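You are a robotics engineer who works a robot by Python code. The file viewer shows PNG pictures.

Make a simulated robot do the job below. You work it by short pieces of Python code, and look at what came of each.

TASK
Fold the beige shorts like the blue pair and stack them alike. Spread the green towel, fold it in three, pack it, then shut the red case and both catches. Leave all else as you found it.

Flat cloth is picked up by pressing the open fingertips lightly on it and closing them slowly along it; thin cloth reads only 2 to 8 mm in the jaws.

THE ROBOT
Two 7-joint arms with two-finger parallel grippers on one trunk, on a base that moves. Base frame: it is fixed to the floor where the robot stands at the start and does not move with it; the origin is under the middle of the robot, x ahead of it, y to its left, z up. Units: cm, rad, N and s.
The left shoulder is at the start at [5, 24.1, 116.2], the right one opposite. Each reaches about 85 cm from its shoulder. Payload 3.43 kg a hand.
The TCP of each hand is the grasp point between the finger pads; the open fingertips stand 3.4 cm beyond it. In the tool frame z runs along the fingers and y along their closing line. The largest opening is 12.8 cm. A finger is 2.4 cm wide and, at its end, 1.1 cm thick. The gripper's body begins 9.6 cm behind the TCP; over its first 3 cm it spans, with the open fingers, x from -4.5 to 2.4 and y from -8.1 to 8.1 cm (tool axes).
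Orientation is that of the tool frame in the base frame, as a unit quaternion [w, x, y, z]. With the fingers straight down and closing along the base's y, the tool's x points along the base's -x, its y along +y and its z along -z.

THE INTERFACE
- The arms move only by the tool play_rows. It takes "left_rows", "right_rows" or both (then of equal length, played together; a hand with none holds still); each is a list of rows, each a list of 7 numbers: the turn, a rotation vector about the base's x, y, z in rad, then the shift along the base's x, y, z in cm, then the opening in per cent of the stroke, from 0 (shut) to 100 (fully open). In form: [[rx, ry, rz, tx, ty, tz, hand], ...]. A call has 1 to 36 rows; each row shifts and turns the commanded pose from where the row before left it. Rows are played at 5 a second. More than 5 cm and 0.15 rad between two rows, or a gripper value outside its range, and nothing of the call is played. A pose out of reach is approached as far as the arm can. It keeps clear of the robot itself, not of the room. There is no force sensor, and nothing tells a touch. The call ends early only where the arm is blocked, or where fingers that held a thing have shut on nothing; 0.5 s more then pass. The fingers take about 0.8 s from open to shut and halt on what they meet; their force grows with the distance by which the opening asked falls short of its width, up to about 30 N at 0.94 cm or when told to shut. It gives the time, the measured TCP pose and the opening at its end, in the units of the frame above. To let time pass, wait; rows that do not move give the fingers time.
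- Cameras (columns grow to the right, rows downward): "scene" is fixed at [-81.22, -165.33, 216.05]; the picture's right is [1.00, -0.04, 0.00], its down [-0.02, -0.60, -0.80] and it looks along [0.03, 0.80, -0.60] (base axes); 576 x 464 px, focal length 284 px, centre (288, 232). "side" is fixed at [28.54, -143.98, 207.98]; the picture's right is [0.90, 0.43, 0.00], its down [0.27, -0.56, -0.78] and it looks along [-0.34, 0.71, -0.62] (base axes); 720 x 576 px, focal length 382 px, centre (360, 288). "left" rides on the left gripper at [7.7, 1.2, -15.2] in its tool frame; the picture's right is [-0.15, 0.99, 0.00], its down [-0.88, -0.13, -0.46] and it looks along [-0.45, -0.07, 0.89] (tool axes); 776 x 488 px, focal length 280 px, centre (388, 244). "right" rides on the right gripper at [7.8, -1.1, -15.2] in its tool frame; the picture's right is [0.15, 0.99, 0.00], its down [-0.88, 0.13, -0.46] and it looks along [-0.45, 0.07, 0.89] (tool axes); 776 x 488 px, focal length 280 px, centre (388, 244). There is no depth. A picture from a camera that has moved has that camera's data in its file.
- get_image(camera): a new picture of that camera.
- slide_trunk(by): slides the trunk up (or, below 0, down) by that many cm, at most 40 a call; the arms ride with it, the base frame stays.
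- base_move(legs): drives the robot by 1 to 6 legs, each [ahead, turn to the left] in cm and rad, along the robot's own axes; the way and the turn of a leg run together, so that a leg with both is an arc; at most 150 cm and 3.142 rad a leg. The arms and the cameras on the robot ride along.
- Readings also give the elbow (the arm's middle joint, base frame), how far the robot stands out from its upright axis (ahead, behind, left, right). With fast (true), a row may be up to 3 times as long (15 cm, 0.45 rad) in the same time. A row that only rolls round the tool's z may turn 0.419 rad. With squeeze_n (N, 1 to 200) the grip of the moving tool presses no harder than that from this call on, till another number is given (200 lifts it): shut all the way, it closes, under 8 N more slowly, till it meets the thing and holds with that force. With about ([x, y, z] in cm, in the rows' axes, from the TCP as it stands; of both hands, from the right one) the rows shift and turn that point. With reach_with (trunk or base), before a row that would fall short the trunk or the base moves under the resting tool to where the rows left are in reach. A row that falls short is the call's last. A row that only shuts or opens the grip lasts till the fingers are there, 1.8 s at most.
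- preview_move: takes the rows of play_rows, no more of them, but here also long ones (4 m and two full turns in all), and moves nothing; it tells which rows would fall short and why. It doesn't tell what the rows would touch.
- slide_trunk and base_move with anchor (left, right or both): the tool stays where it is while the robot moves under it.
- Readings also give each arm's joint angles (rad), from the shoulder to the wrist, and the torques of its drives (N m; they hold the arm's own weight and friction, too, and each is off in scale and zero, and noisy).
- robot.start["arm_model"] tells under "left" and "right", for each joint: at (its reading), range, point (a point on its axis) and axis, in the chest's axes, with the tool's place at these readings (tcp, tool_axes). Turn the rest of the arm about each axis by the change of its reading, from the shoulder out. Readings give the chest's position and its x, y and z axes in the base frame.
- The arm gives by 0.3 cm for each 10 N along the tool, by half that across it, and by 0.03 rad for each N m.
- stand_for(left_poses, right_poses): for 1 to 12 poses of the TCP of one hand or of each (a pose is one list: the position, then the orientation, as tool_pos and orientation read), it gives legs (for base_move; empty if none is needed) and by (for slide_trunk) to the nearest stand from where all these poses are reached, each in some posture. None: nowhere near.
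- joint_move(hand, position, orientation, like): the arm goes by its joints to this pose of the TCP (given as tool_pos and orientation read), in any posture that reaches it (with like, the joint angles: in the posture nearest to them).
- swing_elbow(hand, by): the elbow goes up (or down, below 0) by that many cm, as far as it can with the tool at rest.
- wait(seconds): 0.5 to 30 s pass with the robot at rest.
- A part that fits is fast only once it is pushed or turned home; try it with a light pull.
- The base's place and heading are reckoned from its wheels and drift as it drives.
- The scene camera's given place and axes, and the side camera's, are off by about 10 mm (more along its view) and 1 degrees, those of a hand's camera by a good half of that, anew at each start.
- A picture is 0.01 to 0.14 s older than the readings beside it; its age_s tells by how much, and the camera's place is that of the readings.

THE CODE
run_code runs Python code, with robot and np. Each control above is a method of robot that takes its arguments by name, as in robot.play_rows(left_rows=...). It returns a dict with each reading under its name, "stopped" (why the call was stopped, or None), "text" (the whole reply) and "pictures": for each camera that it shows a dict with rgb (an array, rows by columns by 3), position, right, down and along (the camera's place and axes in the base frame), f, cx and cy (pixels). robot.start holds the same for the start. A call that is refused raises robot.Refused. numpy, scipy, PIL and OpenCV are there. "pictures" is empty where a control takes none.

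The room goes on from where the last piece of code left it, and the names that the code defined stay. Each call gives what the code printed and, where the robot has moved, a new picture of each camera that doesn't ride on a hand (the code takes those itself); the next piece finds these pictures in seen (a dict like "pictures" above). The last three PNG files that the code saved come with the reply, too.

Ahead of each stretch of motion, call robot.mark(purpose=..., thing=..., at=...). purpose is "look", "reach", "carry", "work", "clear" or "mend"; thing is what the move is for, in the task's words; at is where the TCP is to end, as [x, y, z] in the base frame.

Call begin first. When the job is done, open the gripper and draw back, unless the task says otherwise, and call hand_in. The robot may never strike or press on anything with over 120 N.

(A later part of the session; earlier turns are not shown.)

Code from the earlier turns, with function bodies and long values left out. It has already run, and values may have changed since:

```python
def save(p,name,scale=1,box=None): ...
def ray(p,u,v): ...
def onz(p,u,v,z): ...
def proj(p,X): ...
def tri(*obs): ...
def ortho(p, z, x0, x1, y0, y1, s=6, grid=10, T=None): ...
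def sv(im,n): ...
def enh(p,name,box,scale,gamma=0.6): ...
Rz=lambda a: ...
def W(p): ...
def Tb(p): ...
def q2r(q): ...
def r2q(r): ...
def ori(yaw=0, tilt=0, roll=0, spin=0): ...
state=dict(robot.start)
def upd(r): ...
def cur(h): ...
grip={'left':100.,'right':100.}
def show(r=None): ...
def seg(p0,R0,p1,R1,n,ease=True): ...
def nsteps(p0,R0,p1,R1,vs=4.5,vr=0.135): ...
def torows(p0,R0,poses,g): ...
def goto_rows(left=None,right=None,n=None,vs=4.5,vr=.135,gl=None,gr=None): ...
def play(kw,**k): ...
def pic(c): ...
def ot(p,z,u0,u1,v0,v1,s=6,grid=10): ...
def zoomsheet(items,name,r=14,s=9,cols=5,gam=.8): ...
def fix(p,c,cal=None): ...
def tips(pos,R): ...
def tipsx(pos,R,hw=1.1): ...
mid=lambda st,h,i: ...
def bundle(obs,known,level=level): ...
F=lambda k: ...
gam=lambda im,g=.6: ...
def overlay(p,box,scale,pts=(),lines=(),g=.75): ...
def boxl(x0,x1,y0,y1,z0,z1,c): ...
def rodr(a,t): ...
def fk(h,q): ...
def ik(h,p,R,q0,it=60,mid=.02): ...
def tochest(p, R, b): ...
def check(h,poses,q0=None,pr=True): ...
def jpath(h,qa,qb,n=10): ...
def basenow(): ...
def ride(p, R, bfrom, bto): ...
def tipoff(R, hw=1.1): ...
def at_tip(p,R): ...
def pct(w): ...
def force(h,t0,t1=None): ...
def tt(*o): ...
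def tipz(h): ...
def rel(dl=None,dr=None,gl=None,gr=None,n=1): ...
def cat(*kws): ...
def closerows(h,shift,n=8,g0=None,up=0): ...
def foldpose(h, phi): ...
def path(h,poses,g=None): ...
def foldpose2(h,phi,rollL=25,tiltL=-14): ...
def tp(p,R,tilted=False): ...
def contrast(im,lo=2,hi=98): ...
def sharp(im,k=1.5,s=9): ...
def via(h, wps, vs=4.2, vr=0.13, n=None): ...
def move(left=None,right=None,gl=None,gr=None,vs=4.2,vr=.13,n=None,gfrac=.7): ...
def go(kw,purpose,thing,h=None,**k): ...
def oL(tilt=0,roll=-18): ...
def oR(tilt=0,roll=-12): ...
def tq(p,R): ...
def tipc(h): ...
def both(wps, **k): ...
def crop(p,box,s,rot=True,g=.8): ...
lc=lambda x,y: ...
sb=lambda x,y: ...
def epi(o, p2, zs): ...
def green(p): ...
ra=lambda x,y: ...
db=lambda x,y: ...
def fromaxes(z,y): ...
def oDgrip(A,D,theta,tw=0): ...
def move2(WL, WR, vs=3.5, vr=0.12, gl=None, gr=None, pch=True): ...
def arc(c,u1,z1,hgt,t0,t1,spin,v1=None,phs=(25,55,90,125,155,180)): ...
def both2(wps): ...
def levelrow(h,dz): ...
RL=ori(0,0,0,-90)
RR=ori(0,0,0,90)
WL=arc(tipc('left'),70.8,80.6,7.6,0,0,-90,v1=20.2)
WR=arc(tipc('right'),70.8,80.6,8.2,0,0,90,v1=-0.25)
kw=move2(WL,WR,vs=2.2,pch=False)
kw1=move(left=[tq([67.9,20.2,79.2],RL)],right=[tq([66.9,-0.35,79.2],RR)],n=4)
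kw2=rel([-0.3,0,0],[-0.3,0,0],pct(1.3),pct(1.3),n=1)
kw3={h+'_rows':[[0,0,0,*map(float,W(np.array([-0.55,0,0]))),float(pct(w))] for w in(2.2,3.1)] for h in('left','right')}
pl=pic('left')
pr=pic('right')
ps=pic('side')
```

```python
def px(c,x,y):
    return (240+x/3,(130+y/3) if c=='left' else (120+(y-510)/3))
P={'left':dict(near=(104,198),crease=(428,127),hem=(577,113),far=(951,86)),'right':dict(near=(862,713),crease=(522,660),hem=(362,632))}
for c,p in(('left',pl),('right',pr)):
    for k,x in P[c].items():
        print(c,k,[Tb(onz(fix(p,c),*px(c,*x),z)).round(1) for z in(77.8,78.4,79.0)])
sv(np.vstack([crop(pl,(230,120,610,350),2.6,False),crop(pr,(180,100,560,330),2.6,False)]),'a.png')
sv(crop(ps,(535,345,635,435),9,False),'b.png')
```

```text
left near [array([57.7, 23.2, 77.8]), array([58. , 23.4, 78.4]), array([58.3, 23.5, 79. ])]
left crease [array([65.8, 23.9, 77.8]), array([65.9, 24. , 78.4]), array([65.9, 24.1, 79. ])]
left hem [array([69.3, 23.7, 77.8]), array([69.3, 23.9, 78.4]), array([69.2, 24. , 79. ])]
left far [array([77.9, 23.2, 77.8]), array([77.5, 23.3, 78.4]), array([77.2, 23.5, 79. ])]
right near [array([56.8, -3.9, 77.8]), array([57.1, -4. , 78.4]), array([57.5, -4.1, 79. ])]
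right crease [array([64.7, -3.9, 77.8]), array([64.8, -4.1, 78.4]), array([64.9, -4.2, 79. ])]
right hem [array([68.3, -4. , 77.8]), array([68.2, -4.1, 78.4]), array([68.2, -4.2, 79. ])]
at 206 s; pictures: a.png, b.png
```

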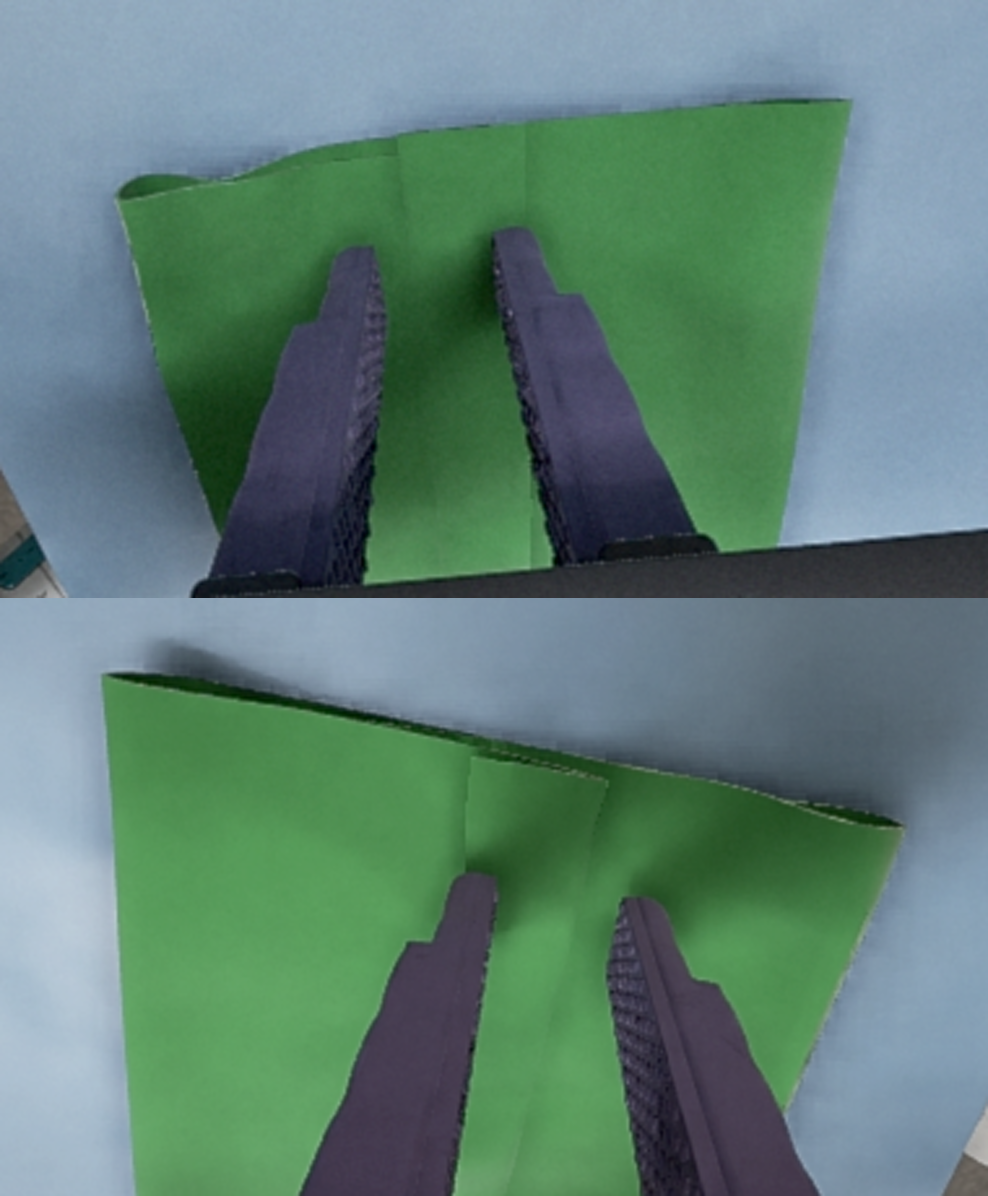

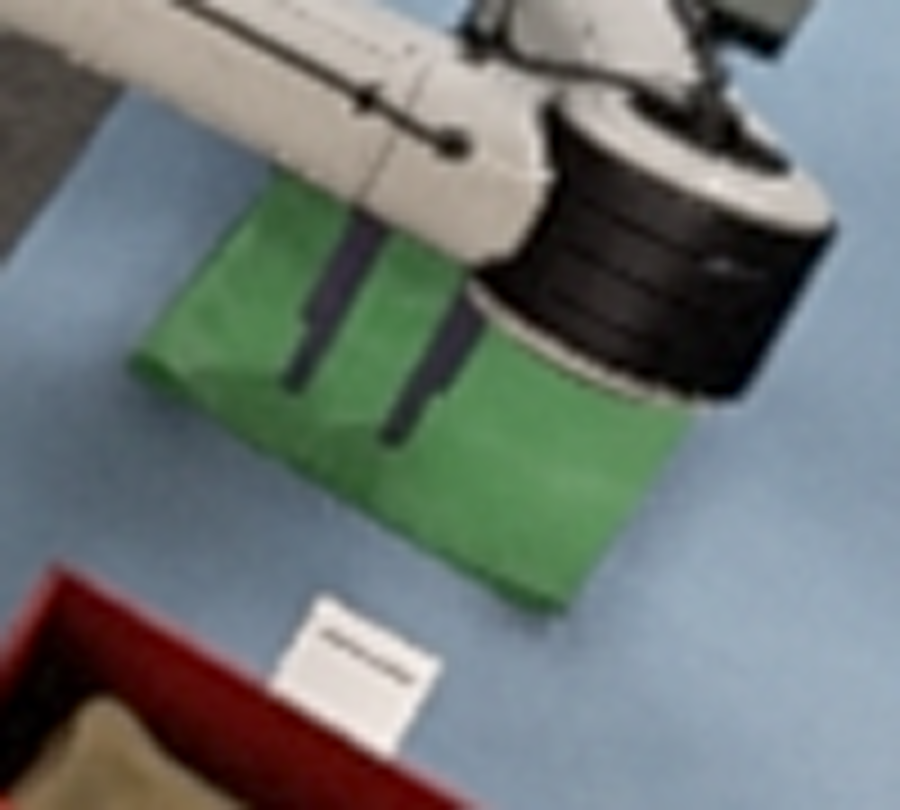

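```python
WL=[([66.7,20.2,80.3],RL),([67.9,20.2,80.5],RL)]
WR=[([65.7,-0.3,80.3],RR),([67.2,-0.3,80.5],RR)]
kw=move2(WL,WR,vs=1.0,gl=pct(5.6),gr=pct(5.6))
r=go(kw,'mend','green towel')
T0={h:np.array(state[h+'_joint torques']) for h in('left','right')}
print(tipc('left'),tipc('right'))
pl=pic('left');pr=pic('right');ps=pic('side')
sv(np.vstack([crop(pl,(230,120,610,320),2.6,False),crop(pr,(200,110,580,310),2.6,False)]),'a.png')
sv(np.hstack([ot(fix(pl,'left'),78.4,54,82,8,28,25,2),ot(fix(pr,'right'),78.4,54,82,-8,12,25,2)]),'b.png')
sv(crop(ps,(535,345,635,435),9,False),'c.png')
```

```text
rows 4 sep 20.5 20.5
left uvz [67.83 20.18 83.86] z-axis [-0.  0. -1.] y-axis [ 1. -0. -0.] w 5.62 elbow [ 55.  45. 118.] q [ 1.67  0.63 -1.98  1.99  1.5  -1.22 -0.39]
right uvz [67.18 -0.4  83.92] z-axis [ 0.  0. -1.] y-axis [-1.  0. -0.] w 5.58 elbow [ 71. -28. 120.] q [ 1.71  0.37 -2.02  2.02  1.52 -1.16  0.23]
base uv [31.8 -0.3] hd 0.17 chest z 116.22 t 207.1
[67.82 20.19 80.46] [67.19 -0.4  80.52]
at 207 s; pictures: scene, side, a.png, b.png, c.png
```

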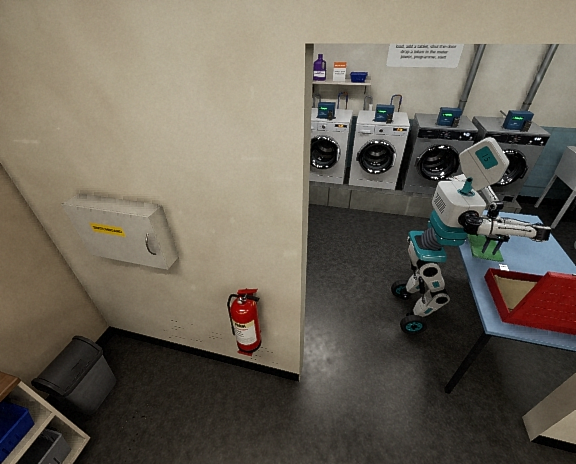

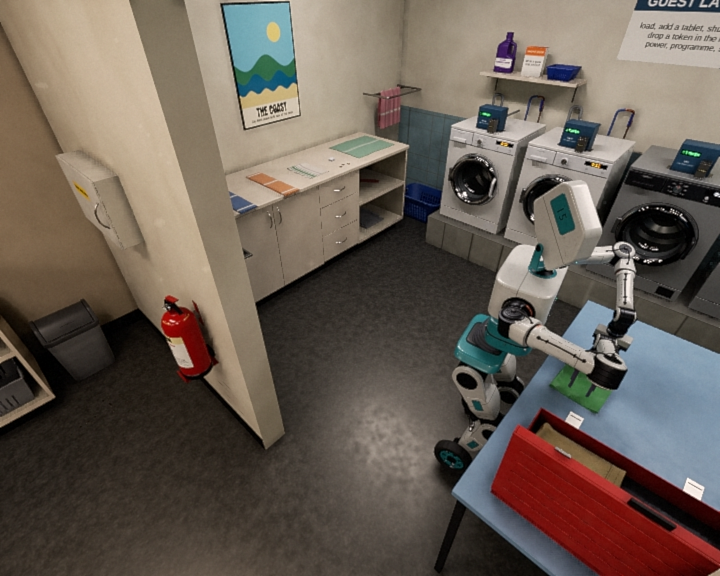

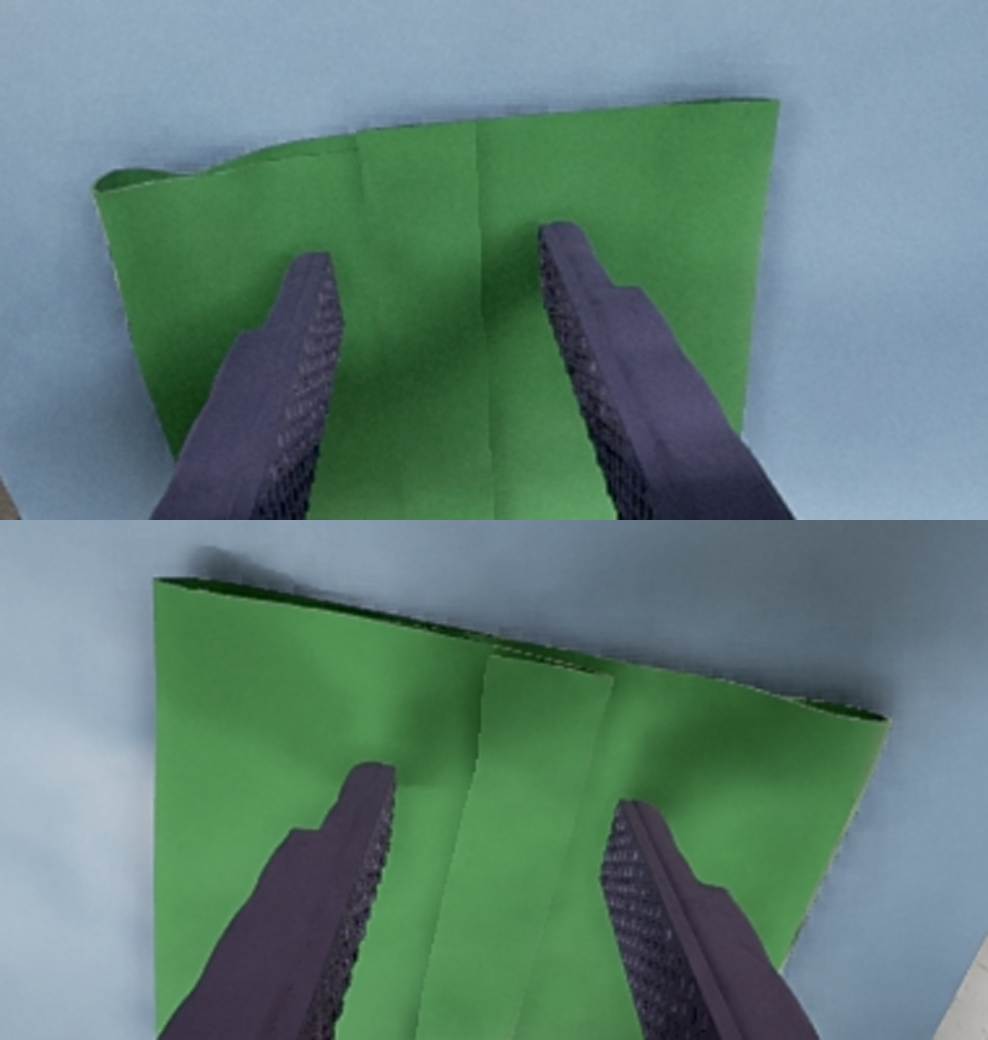

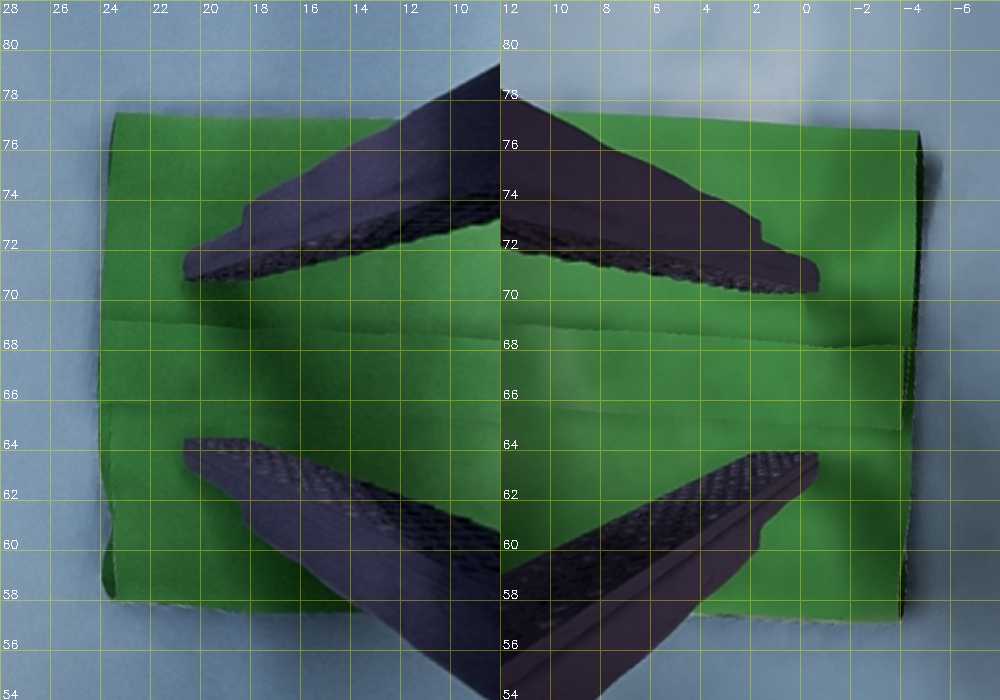

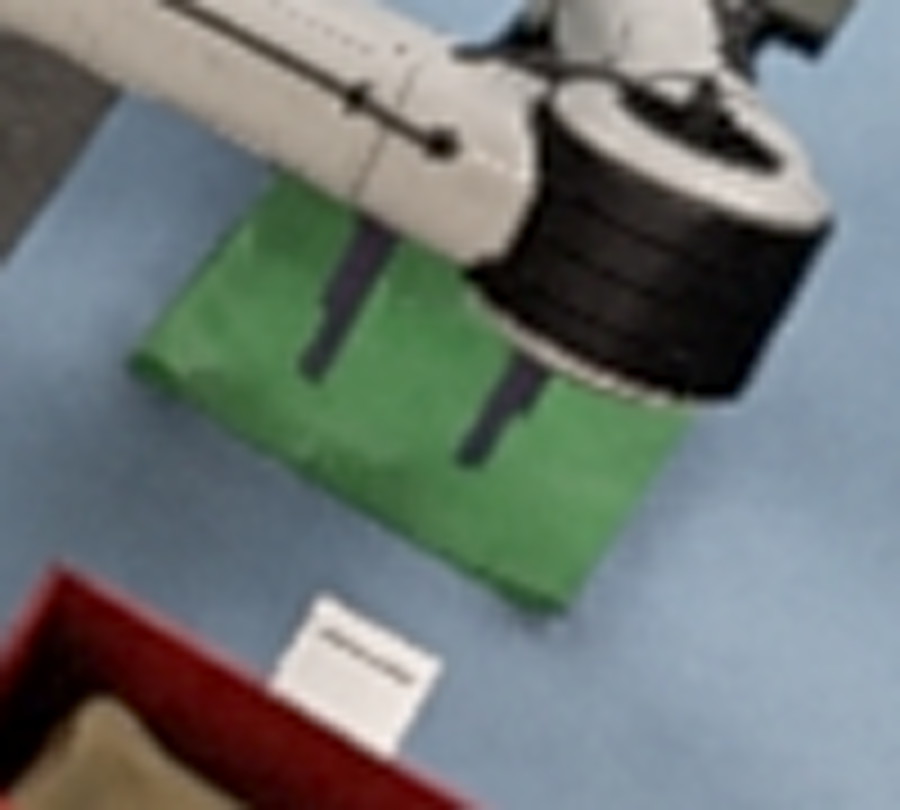

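```python
kw=move(left=[tq([67.4,20.2,78.15],RL)],right=[tq([66.65,-0.3,78.2],RR)],n=4)
r=go(kw,'mend','green towel')
print(tipc('left'),tipc('right'),force('left',T0['left']),force('right',T0['right']))
for h in('left','right'): print(Tb(cur(h)[1].apply([0,1,0])).round(4),Tb(cur(h)[1].apply([1,0,0])).round(4))
pl=pic('left');pr=pic('right')
sv(np.vstack([crop(pl,(230,120,610,320),2.6,False),crop(pr,(200,110,580,310),2.6,False)]),'a.png')
```

```text
left uvz [67.46 20.17 81.69] z-axis [ 0.    0.01 -1.  ] y-axis [ 1. -0.  0.] w 5.62 elbow [ 56.  45. 117.] q [ 1.62  0.62 -2.    1.98  1.44 -1.19 -0.37]
right uvz [66.65 -0.25 81.73] z-axis [ 0.01  0.   -1.  ] y-axis [-1.    0.   -0.01] w 5.6 elbow [ 72. -27. 118.] q [ 1.67  0.35 -2.05  2.01  1.46 -1.13  0.26]
base uv [31.8 -0.3] hd 0.17 chest z 116.24 t 208.3
[67.46 20.19 78.29] [66.68 -0.25 78.33] [-2.3  1.7  0.7] [-1.6 -0.3 -3.7]
[ 1.0e+00 -8.0e-04  1.9e-03] [8.e-04 1.e+00 6.e-03]
[-1.0e+00  8.0e-04 -6.8e-03] [-8.0e-04 -1.0e+00 -2.5e-03]
at 208 s; pictures: scene, side, a.png
```

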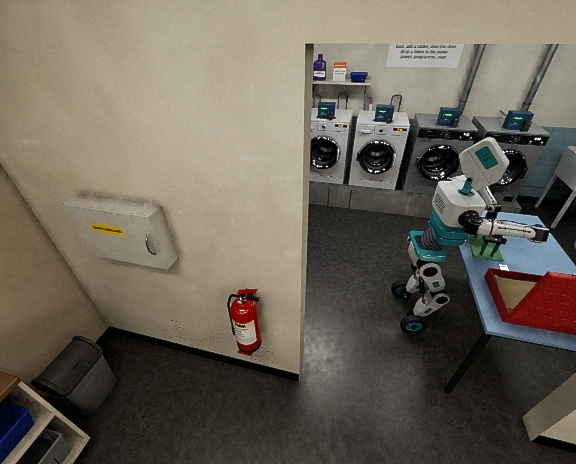

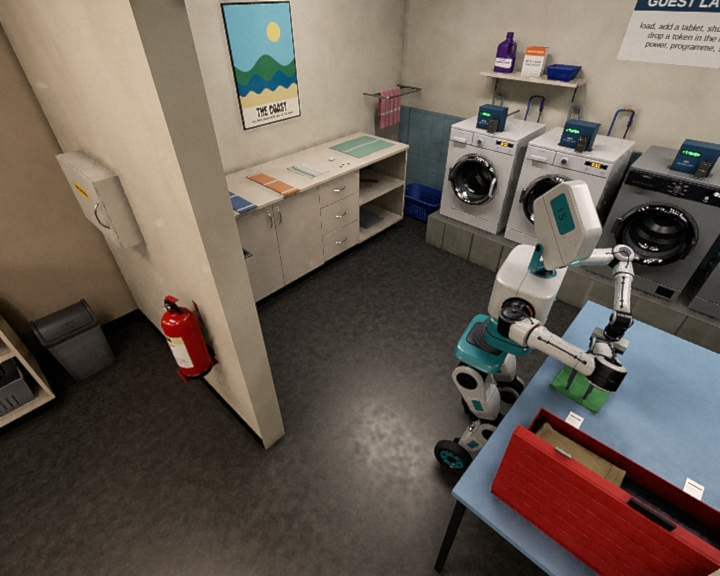

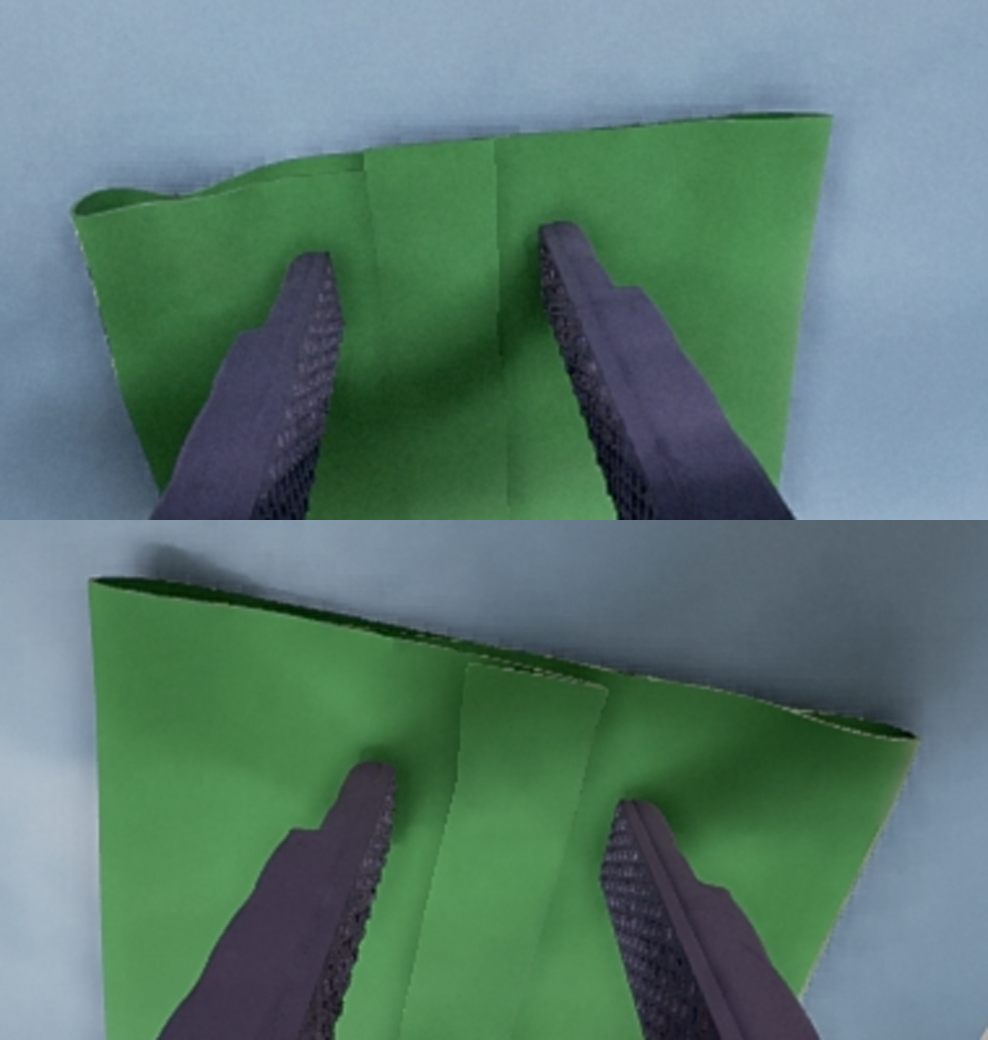

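```python
kw0={'left_rows':[[*map(float,W(np.array([0,0.006,0]))),0,0,-0.03,grip['left']]],'right_rows':[[*map(float,W(np.array([0,0.012,0]))),0,0,0.0,grip['right']]]}
kw1=rel([1.4,0,0],[1.4,0,0],pct(2.8),pct(2.8),n=7)
r=go(cat(kw0,kw1),'mend','green towel')
print(tipc('left'),tipc('right'),force('left',T0['left']),force('right',T0['right']))
for h in('left','right'): print(Tb(cur(h)[1].apply([0,1,0])).round(4),Tb(cur(h)[1].apply([1,0,0])).round(4))
pl=pic('left');pr=pic('right')
sv(np.vstack([crop(pl,(210,120,590,320),2.6,False),crop(pr,(220,110,600,310),2.6,False)]),'a.png')
sv(np.hstack([ot(fix(pl,'left'),78.4,54,82,8,28,25,2),ot(fix(pr,'right'),78.4,54,82,-8,12,25,2)]),'b.png')
```

```text
left uvz [68.75 20.19 81.7 ] z-axis [-0.  0. -1.] y-axis [ 1.    0.01 -0.  ] w 2.75 elbow [ 56.  45. 117.] q [ 1.62  0.61 -1.99  1.92  1.47 -1.19 -0.41]
right uvz [67.98 -0.2  81.76] z-axis [-0.01  0.   -1.  ] y-axis [-1.   -0.    0.01] w 2.8 elbow [ 72. -27. 118.] q [ 1.67  0.36 -2.05  1.96  1.5  -1.12  0.19]
base uv [31.8 -0.3] hd 0.17 chest z 116.3 t 210.3
[68.74 20.2  78.3 ] [67.94 -0.18 78.36] [ 0.5  0.6 -2.1] [ 1.1  0.2 -4.1]
[ 1.      0.0092 -0.0032] [-0.0092  1.      0.0024]
[-1.     -0.002   0.0092] [ 0.002  -1.     -0.0043]
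at 210 s; pictures: scene, side, a.png, b.png
```

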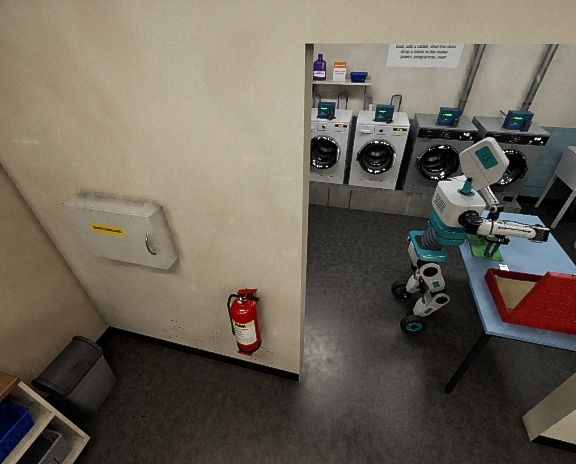

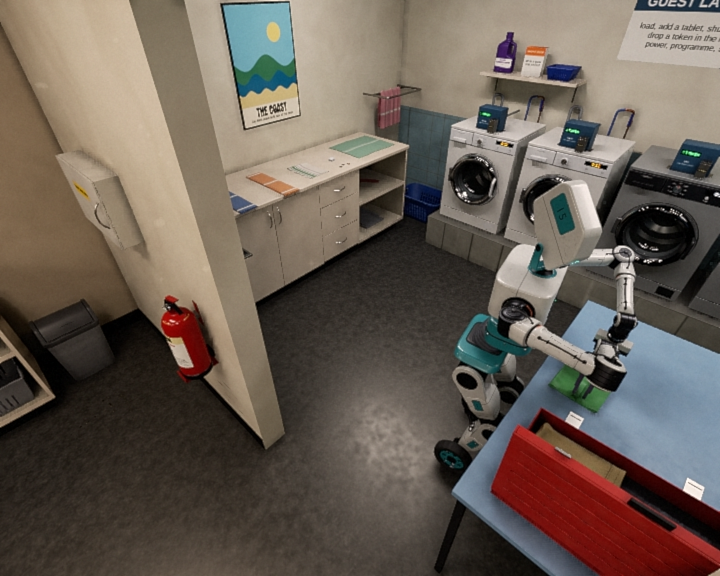

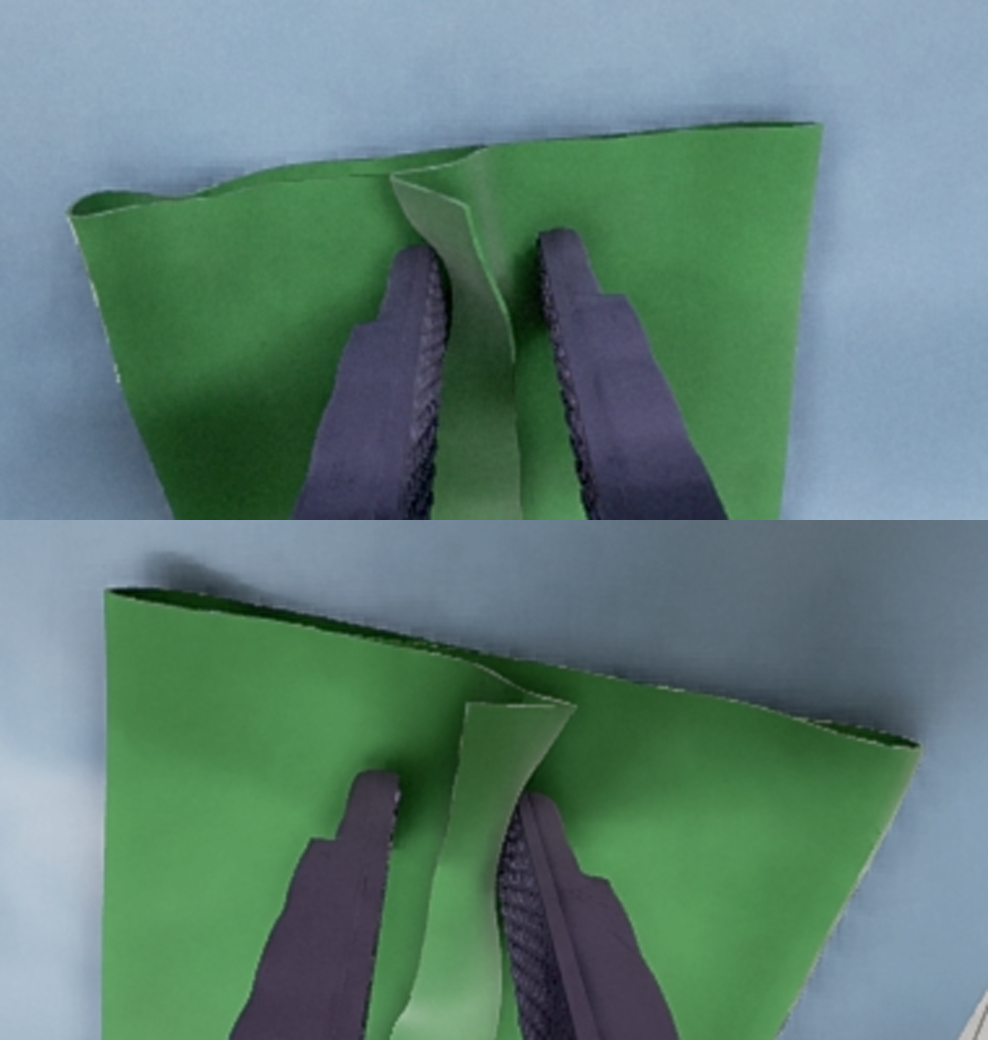

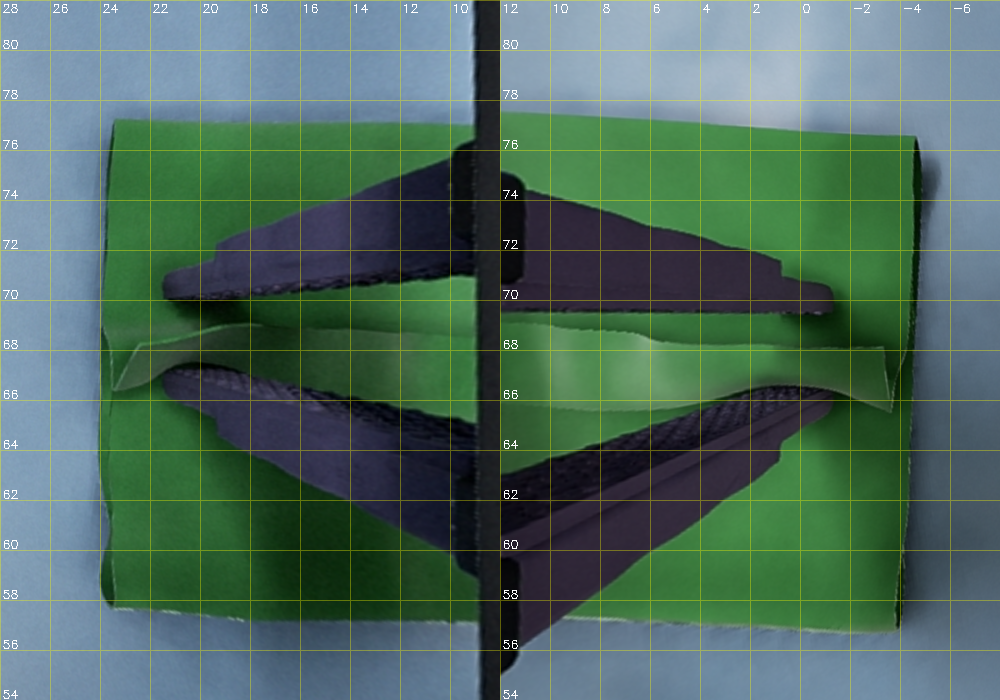

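```python
kw={**closerows('left',[1.25,0,0],6),**closerows('right',[1.25,0,0],6)}
r=go(kw,'mend','green towel')
print(tipc('left'),tipc('right'),force('left',T0['left']),force('right',T0['right']))
pl=pic('left');pr=pic('right')
sv(np.vstack([crop(pl,(210,120,590,320),2.6,False),crop(pr,(220,110,600,310),2.6,False)]),'a.png')
sv(np.hstack([ot(fix(pl,'left'),78.4,54,82,8,28,25,2),ot(fix(pr,'right'),78.4,54,82,-8,12,25,2)]),'b.png')
```

```text
left uvz [70.06 20.16 81.68] z-axis [-0.01  0.   -1.  ] y-axis [ 1.    0.   -0.01] w 0.28 elbow [ 56.  44. 117.] q [ 1.61  0.58 -1.98  1.86  1.5  -1.2  -0.45]
right uvz [69.21 -0.21 81.74] z-axis [-0.01  0.01 -1.  ] y-axis [-1.   -0.    0.01] w 0.28 elbow [ 72. -27. 118.] q [ 1.67  0.36 -2.04  1.92  1.52 -1.12  0.14]
base uv [31.8 -0.3] hd 0.17 chest z 116.31 t 211.8
[70.03 20.17 78.28] [69.18 -0.18 78.34] [ 0.2  0.6 -1.8] [ 1.2  1.  -4.5]
at 212 s; pictures: scene, side, a.png, b.png
```

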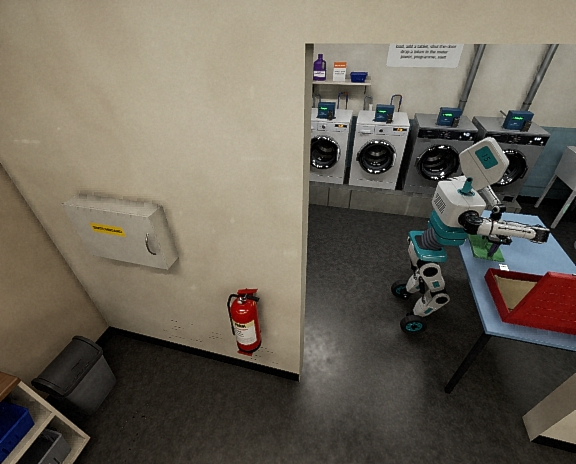

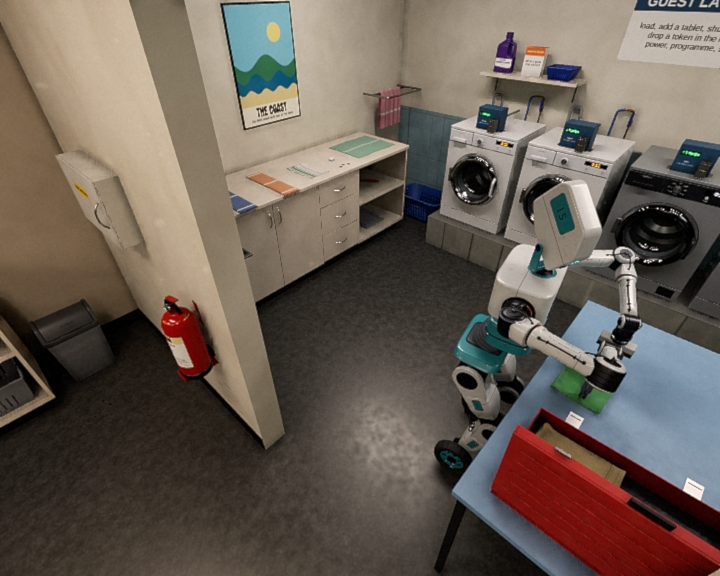

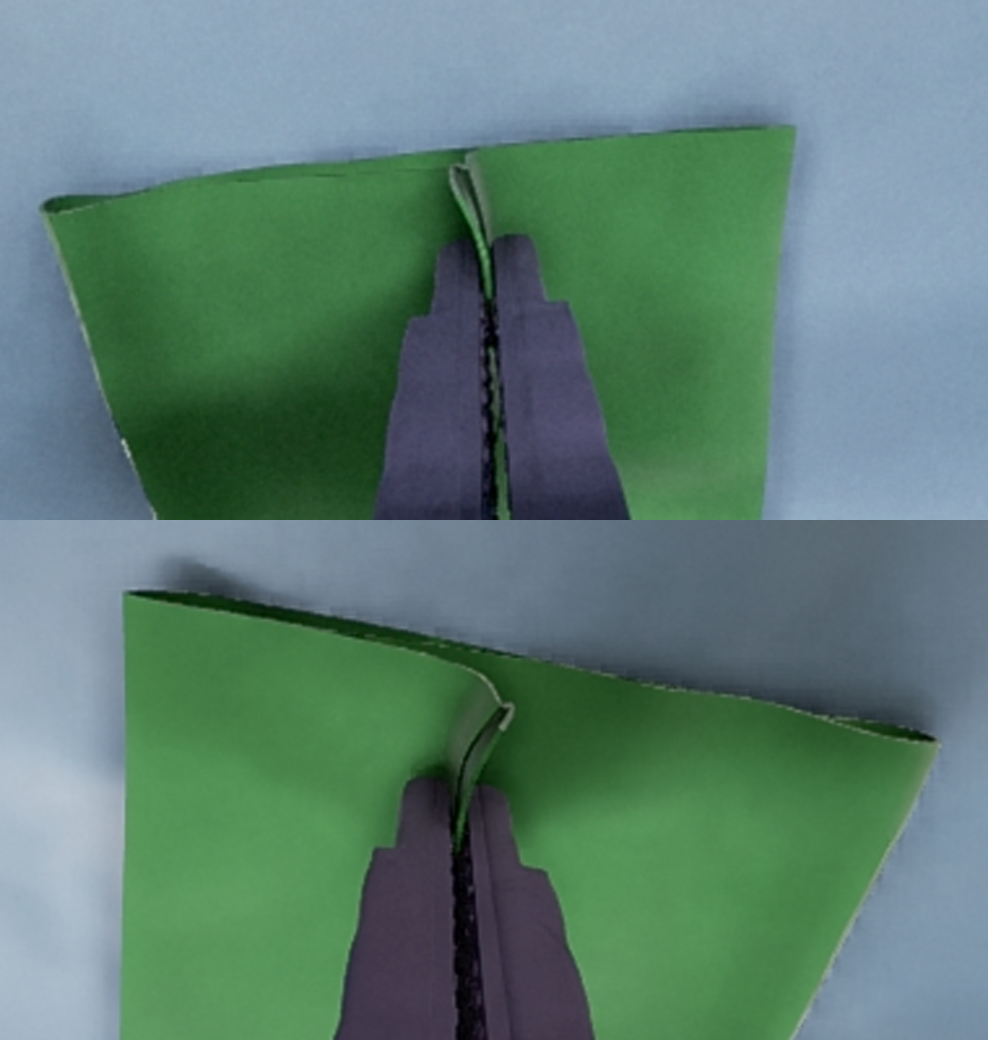

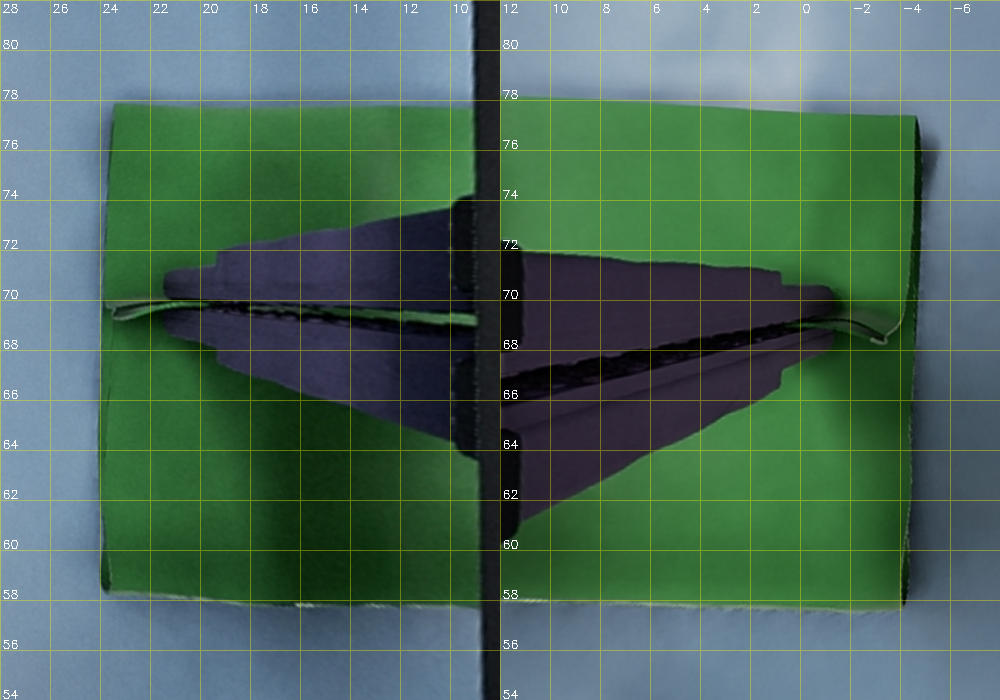

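```python
WL=[([70.7,20.2,81.3],RL),([72.4,20.2,84.7],RL),([74.6,20.2,87.2],RL)]
WR=[([69.9,-0.2,81.4],RR),([71.6,-0.2,84.9],RR),([74.0,-0.2,87.5],RR)]
kw=move2(WL,WR,vs=2.2,pch=False)
r=go(kw,'mend','green towel')
print(tipc('left'),tipc('right'))
pl=pic('left');pr=pic('right');ps=pic('side')
sv(np.vstack([crop(pl,(210,90,590,300),2.6,False),crop(pr,(220,80,600,290),2.6,False)]),'a.png')
sv(np.hstack([ot(fix(pl,'left'),77.9,54,82,8,28,25,2),ot(fix(pr,'right'),77.9,54,82,-8,12,25,2)]),'b.png')
sv(crop(ps,(535,345,635,435),9,False),'c.png')
```

```text
rows 6 sep 20.4 20.4
left uvz [74.62 20.24 90.52] z-axis [ 0. -0. -1.] y-axis [ 1. -0.  0.] w 0.25 elbow [ 57.  43. 121.] q [ 1.76  0.56 -1.88  1.75  1.69 -1.34 -0.59]
right uvz [74.09 -0.25 90.79] z-axis [-0.01 -0.   -1.  ] y-axis [-1.    0.    0.01] w 0.28 elbow [ 71. -29. 123.] q [ 1.82  0.41 -1.92  1.82  1.74 -1.28 -0.05]
base uv [31.8 -0.3] hd 0.17 chest z 116.25 t 213.4
[74.64 20.23 87.12] [74.07 -0.26 87.39]
at 213 s; pictures: scene, side, a.png, b.png, c.png
```

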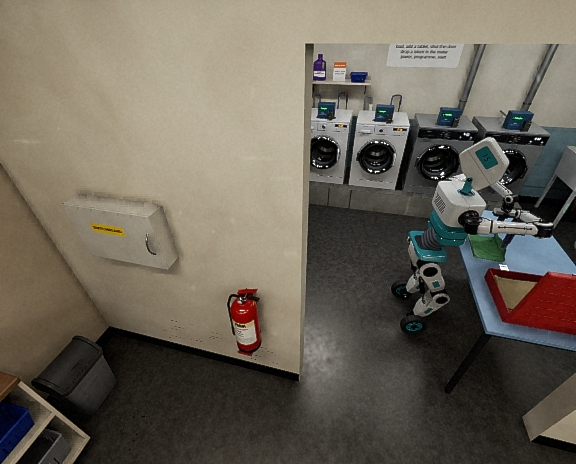

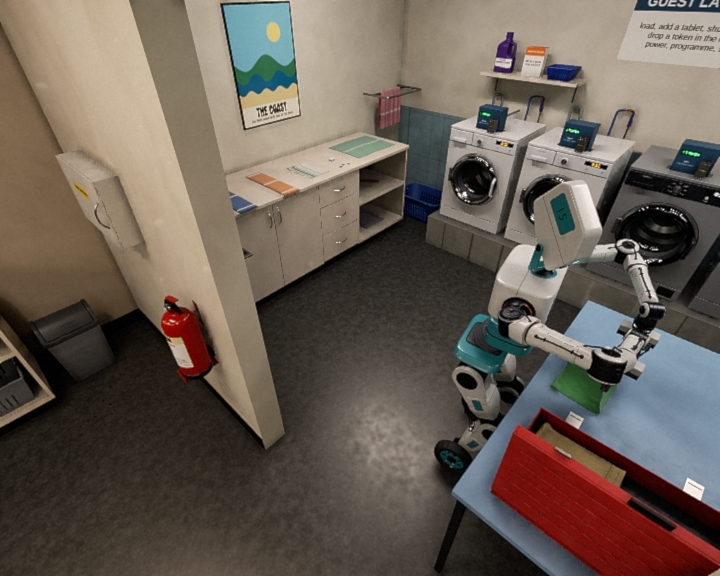

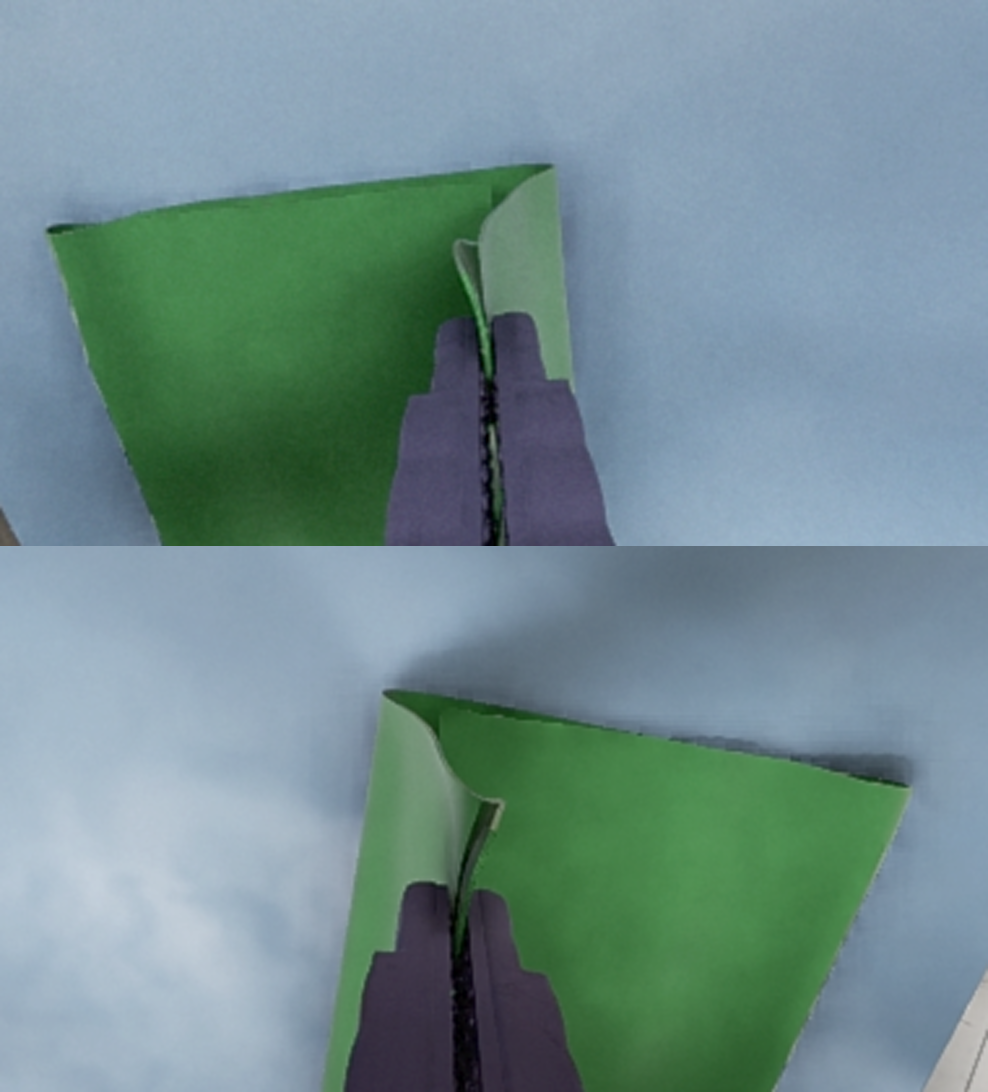

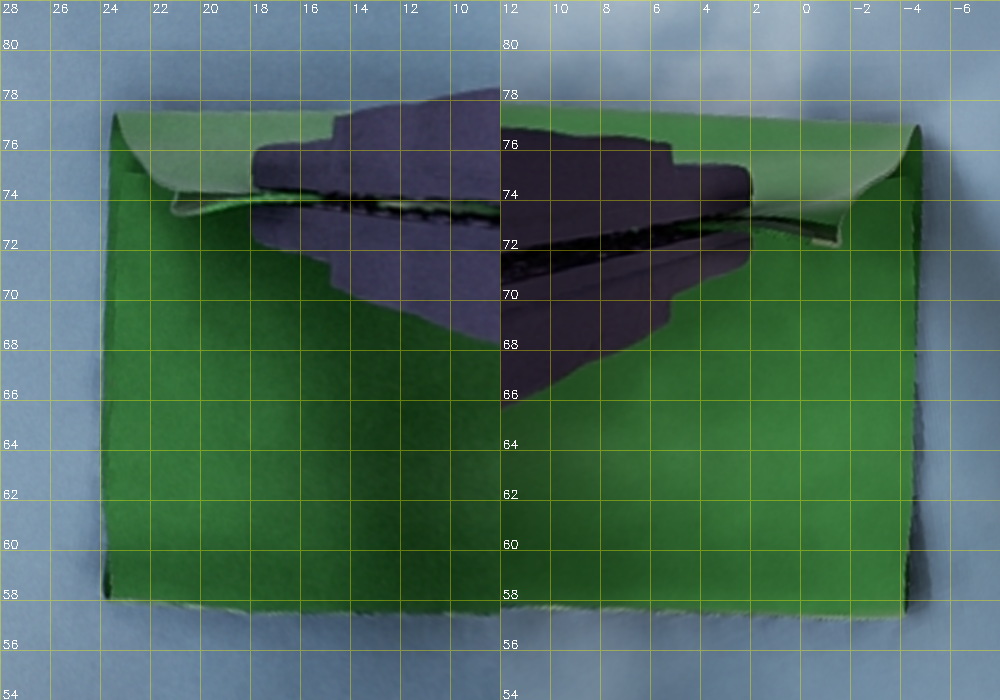

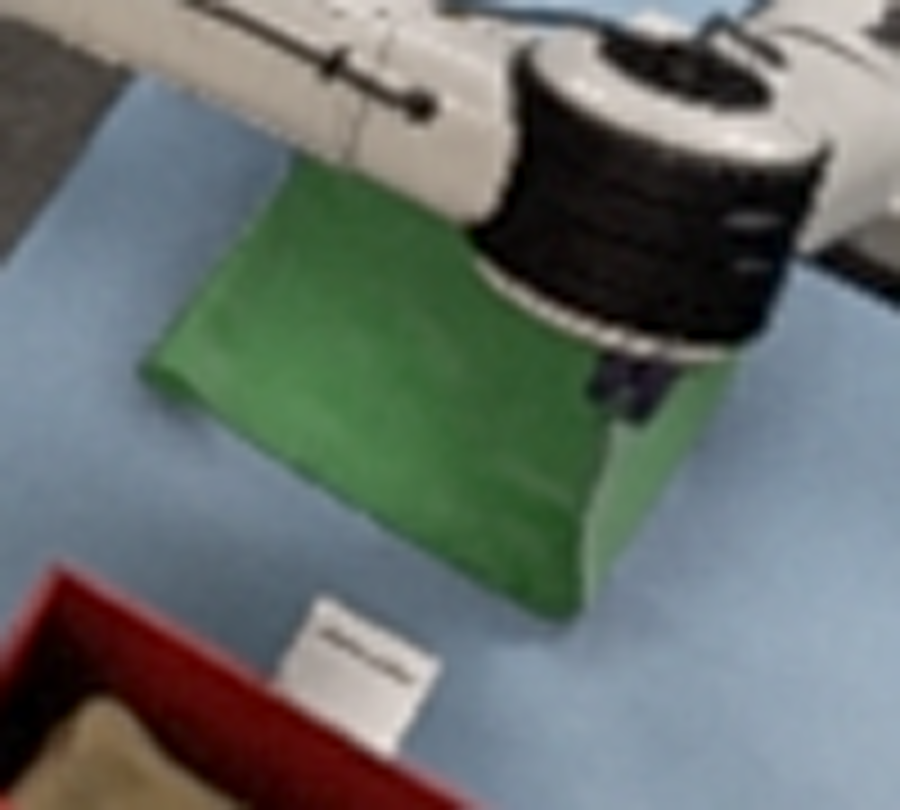

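```python
WL=[([79.0,20.3,86.8],RL),([82.6,20.35,85.0],RL),([84.9,20.4,82.0],RL)]
WR=[([78.6,-0.1,87.0],RR),([82.3,-0.05,85.2],RR),([84.7,0.0,82.1],RR)]
kw=move2(WL,WR,vs=2.6,pch=False)
r=go(kw,'mend','green towel')
print(tipc('left'),tipc('right'))
pl=pic('left');pr=pic('right');ps=pic('side')
sv(np.vstack([crop(pl,(110,110,490,320),2.6,False),crop(pr,(320,100,700,310),2.6,False)]),'a.png')
sv(np.hstack([ot(fix(pl,'left'),77.7,54,90,8,28,20,2),ot(fix(pr,'right'),77.7,54,90,-8,12,20,2)]),'b.png')
sv(crop(ps,(535,355,645,445),9,False),'c.png')
```

```text
rows 6 sep 20.4 20.4
left uvz [84.83 20.43 85.31] z-axis [ 0.  0. -1.] y-axis [1. 0. 0.] w 0.25 elbow [ 61.  37. 116.] q [ 1.6   0.31 -1.88  1.18  1.71 -1.3  -0.89]
right uvz [8.470e+01 2.000e-02 8.541e+01] z-axis [ 0.  0. -1.] y-axis [-1.  0. -0.] w 0.28 elbow [ 72. -26. 118.] q [ 1.66  0.31 -1.94  1.35  1.73 -1.25 -0.39]
base uv [31.8 -0.3] hd 0.17 chest z 116.29 t 215.5
[84.84 20.43 81.91] [8.471e+01 3.000e-02 8.201e+01]
at 216 s; pictures: scene, side, a.png, b.png, c.png
```

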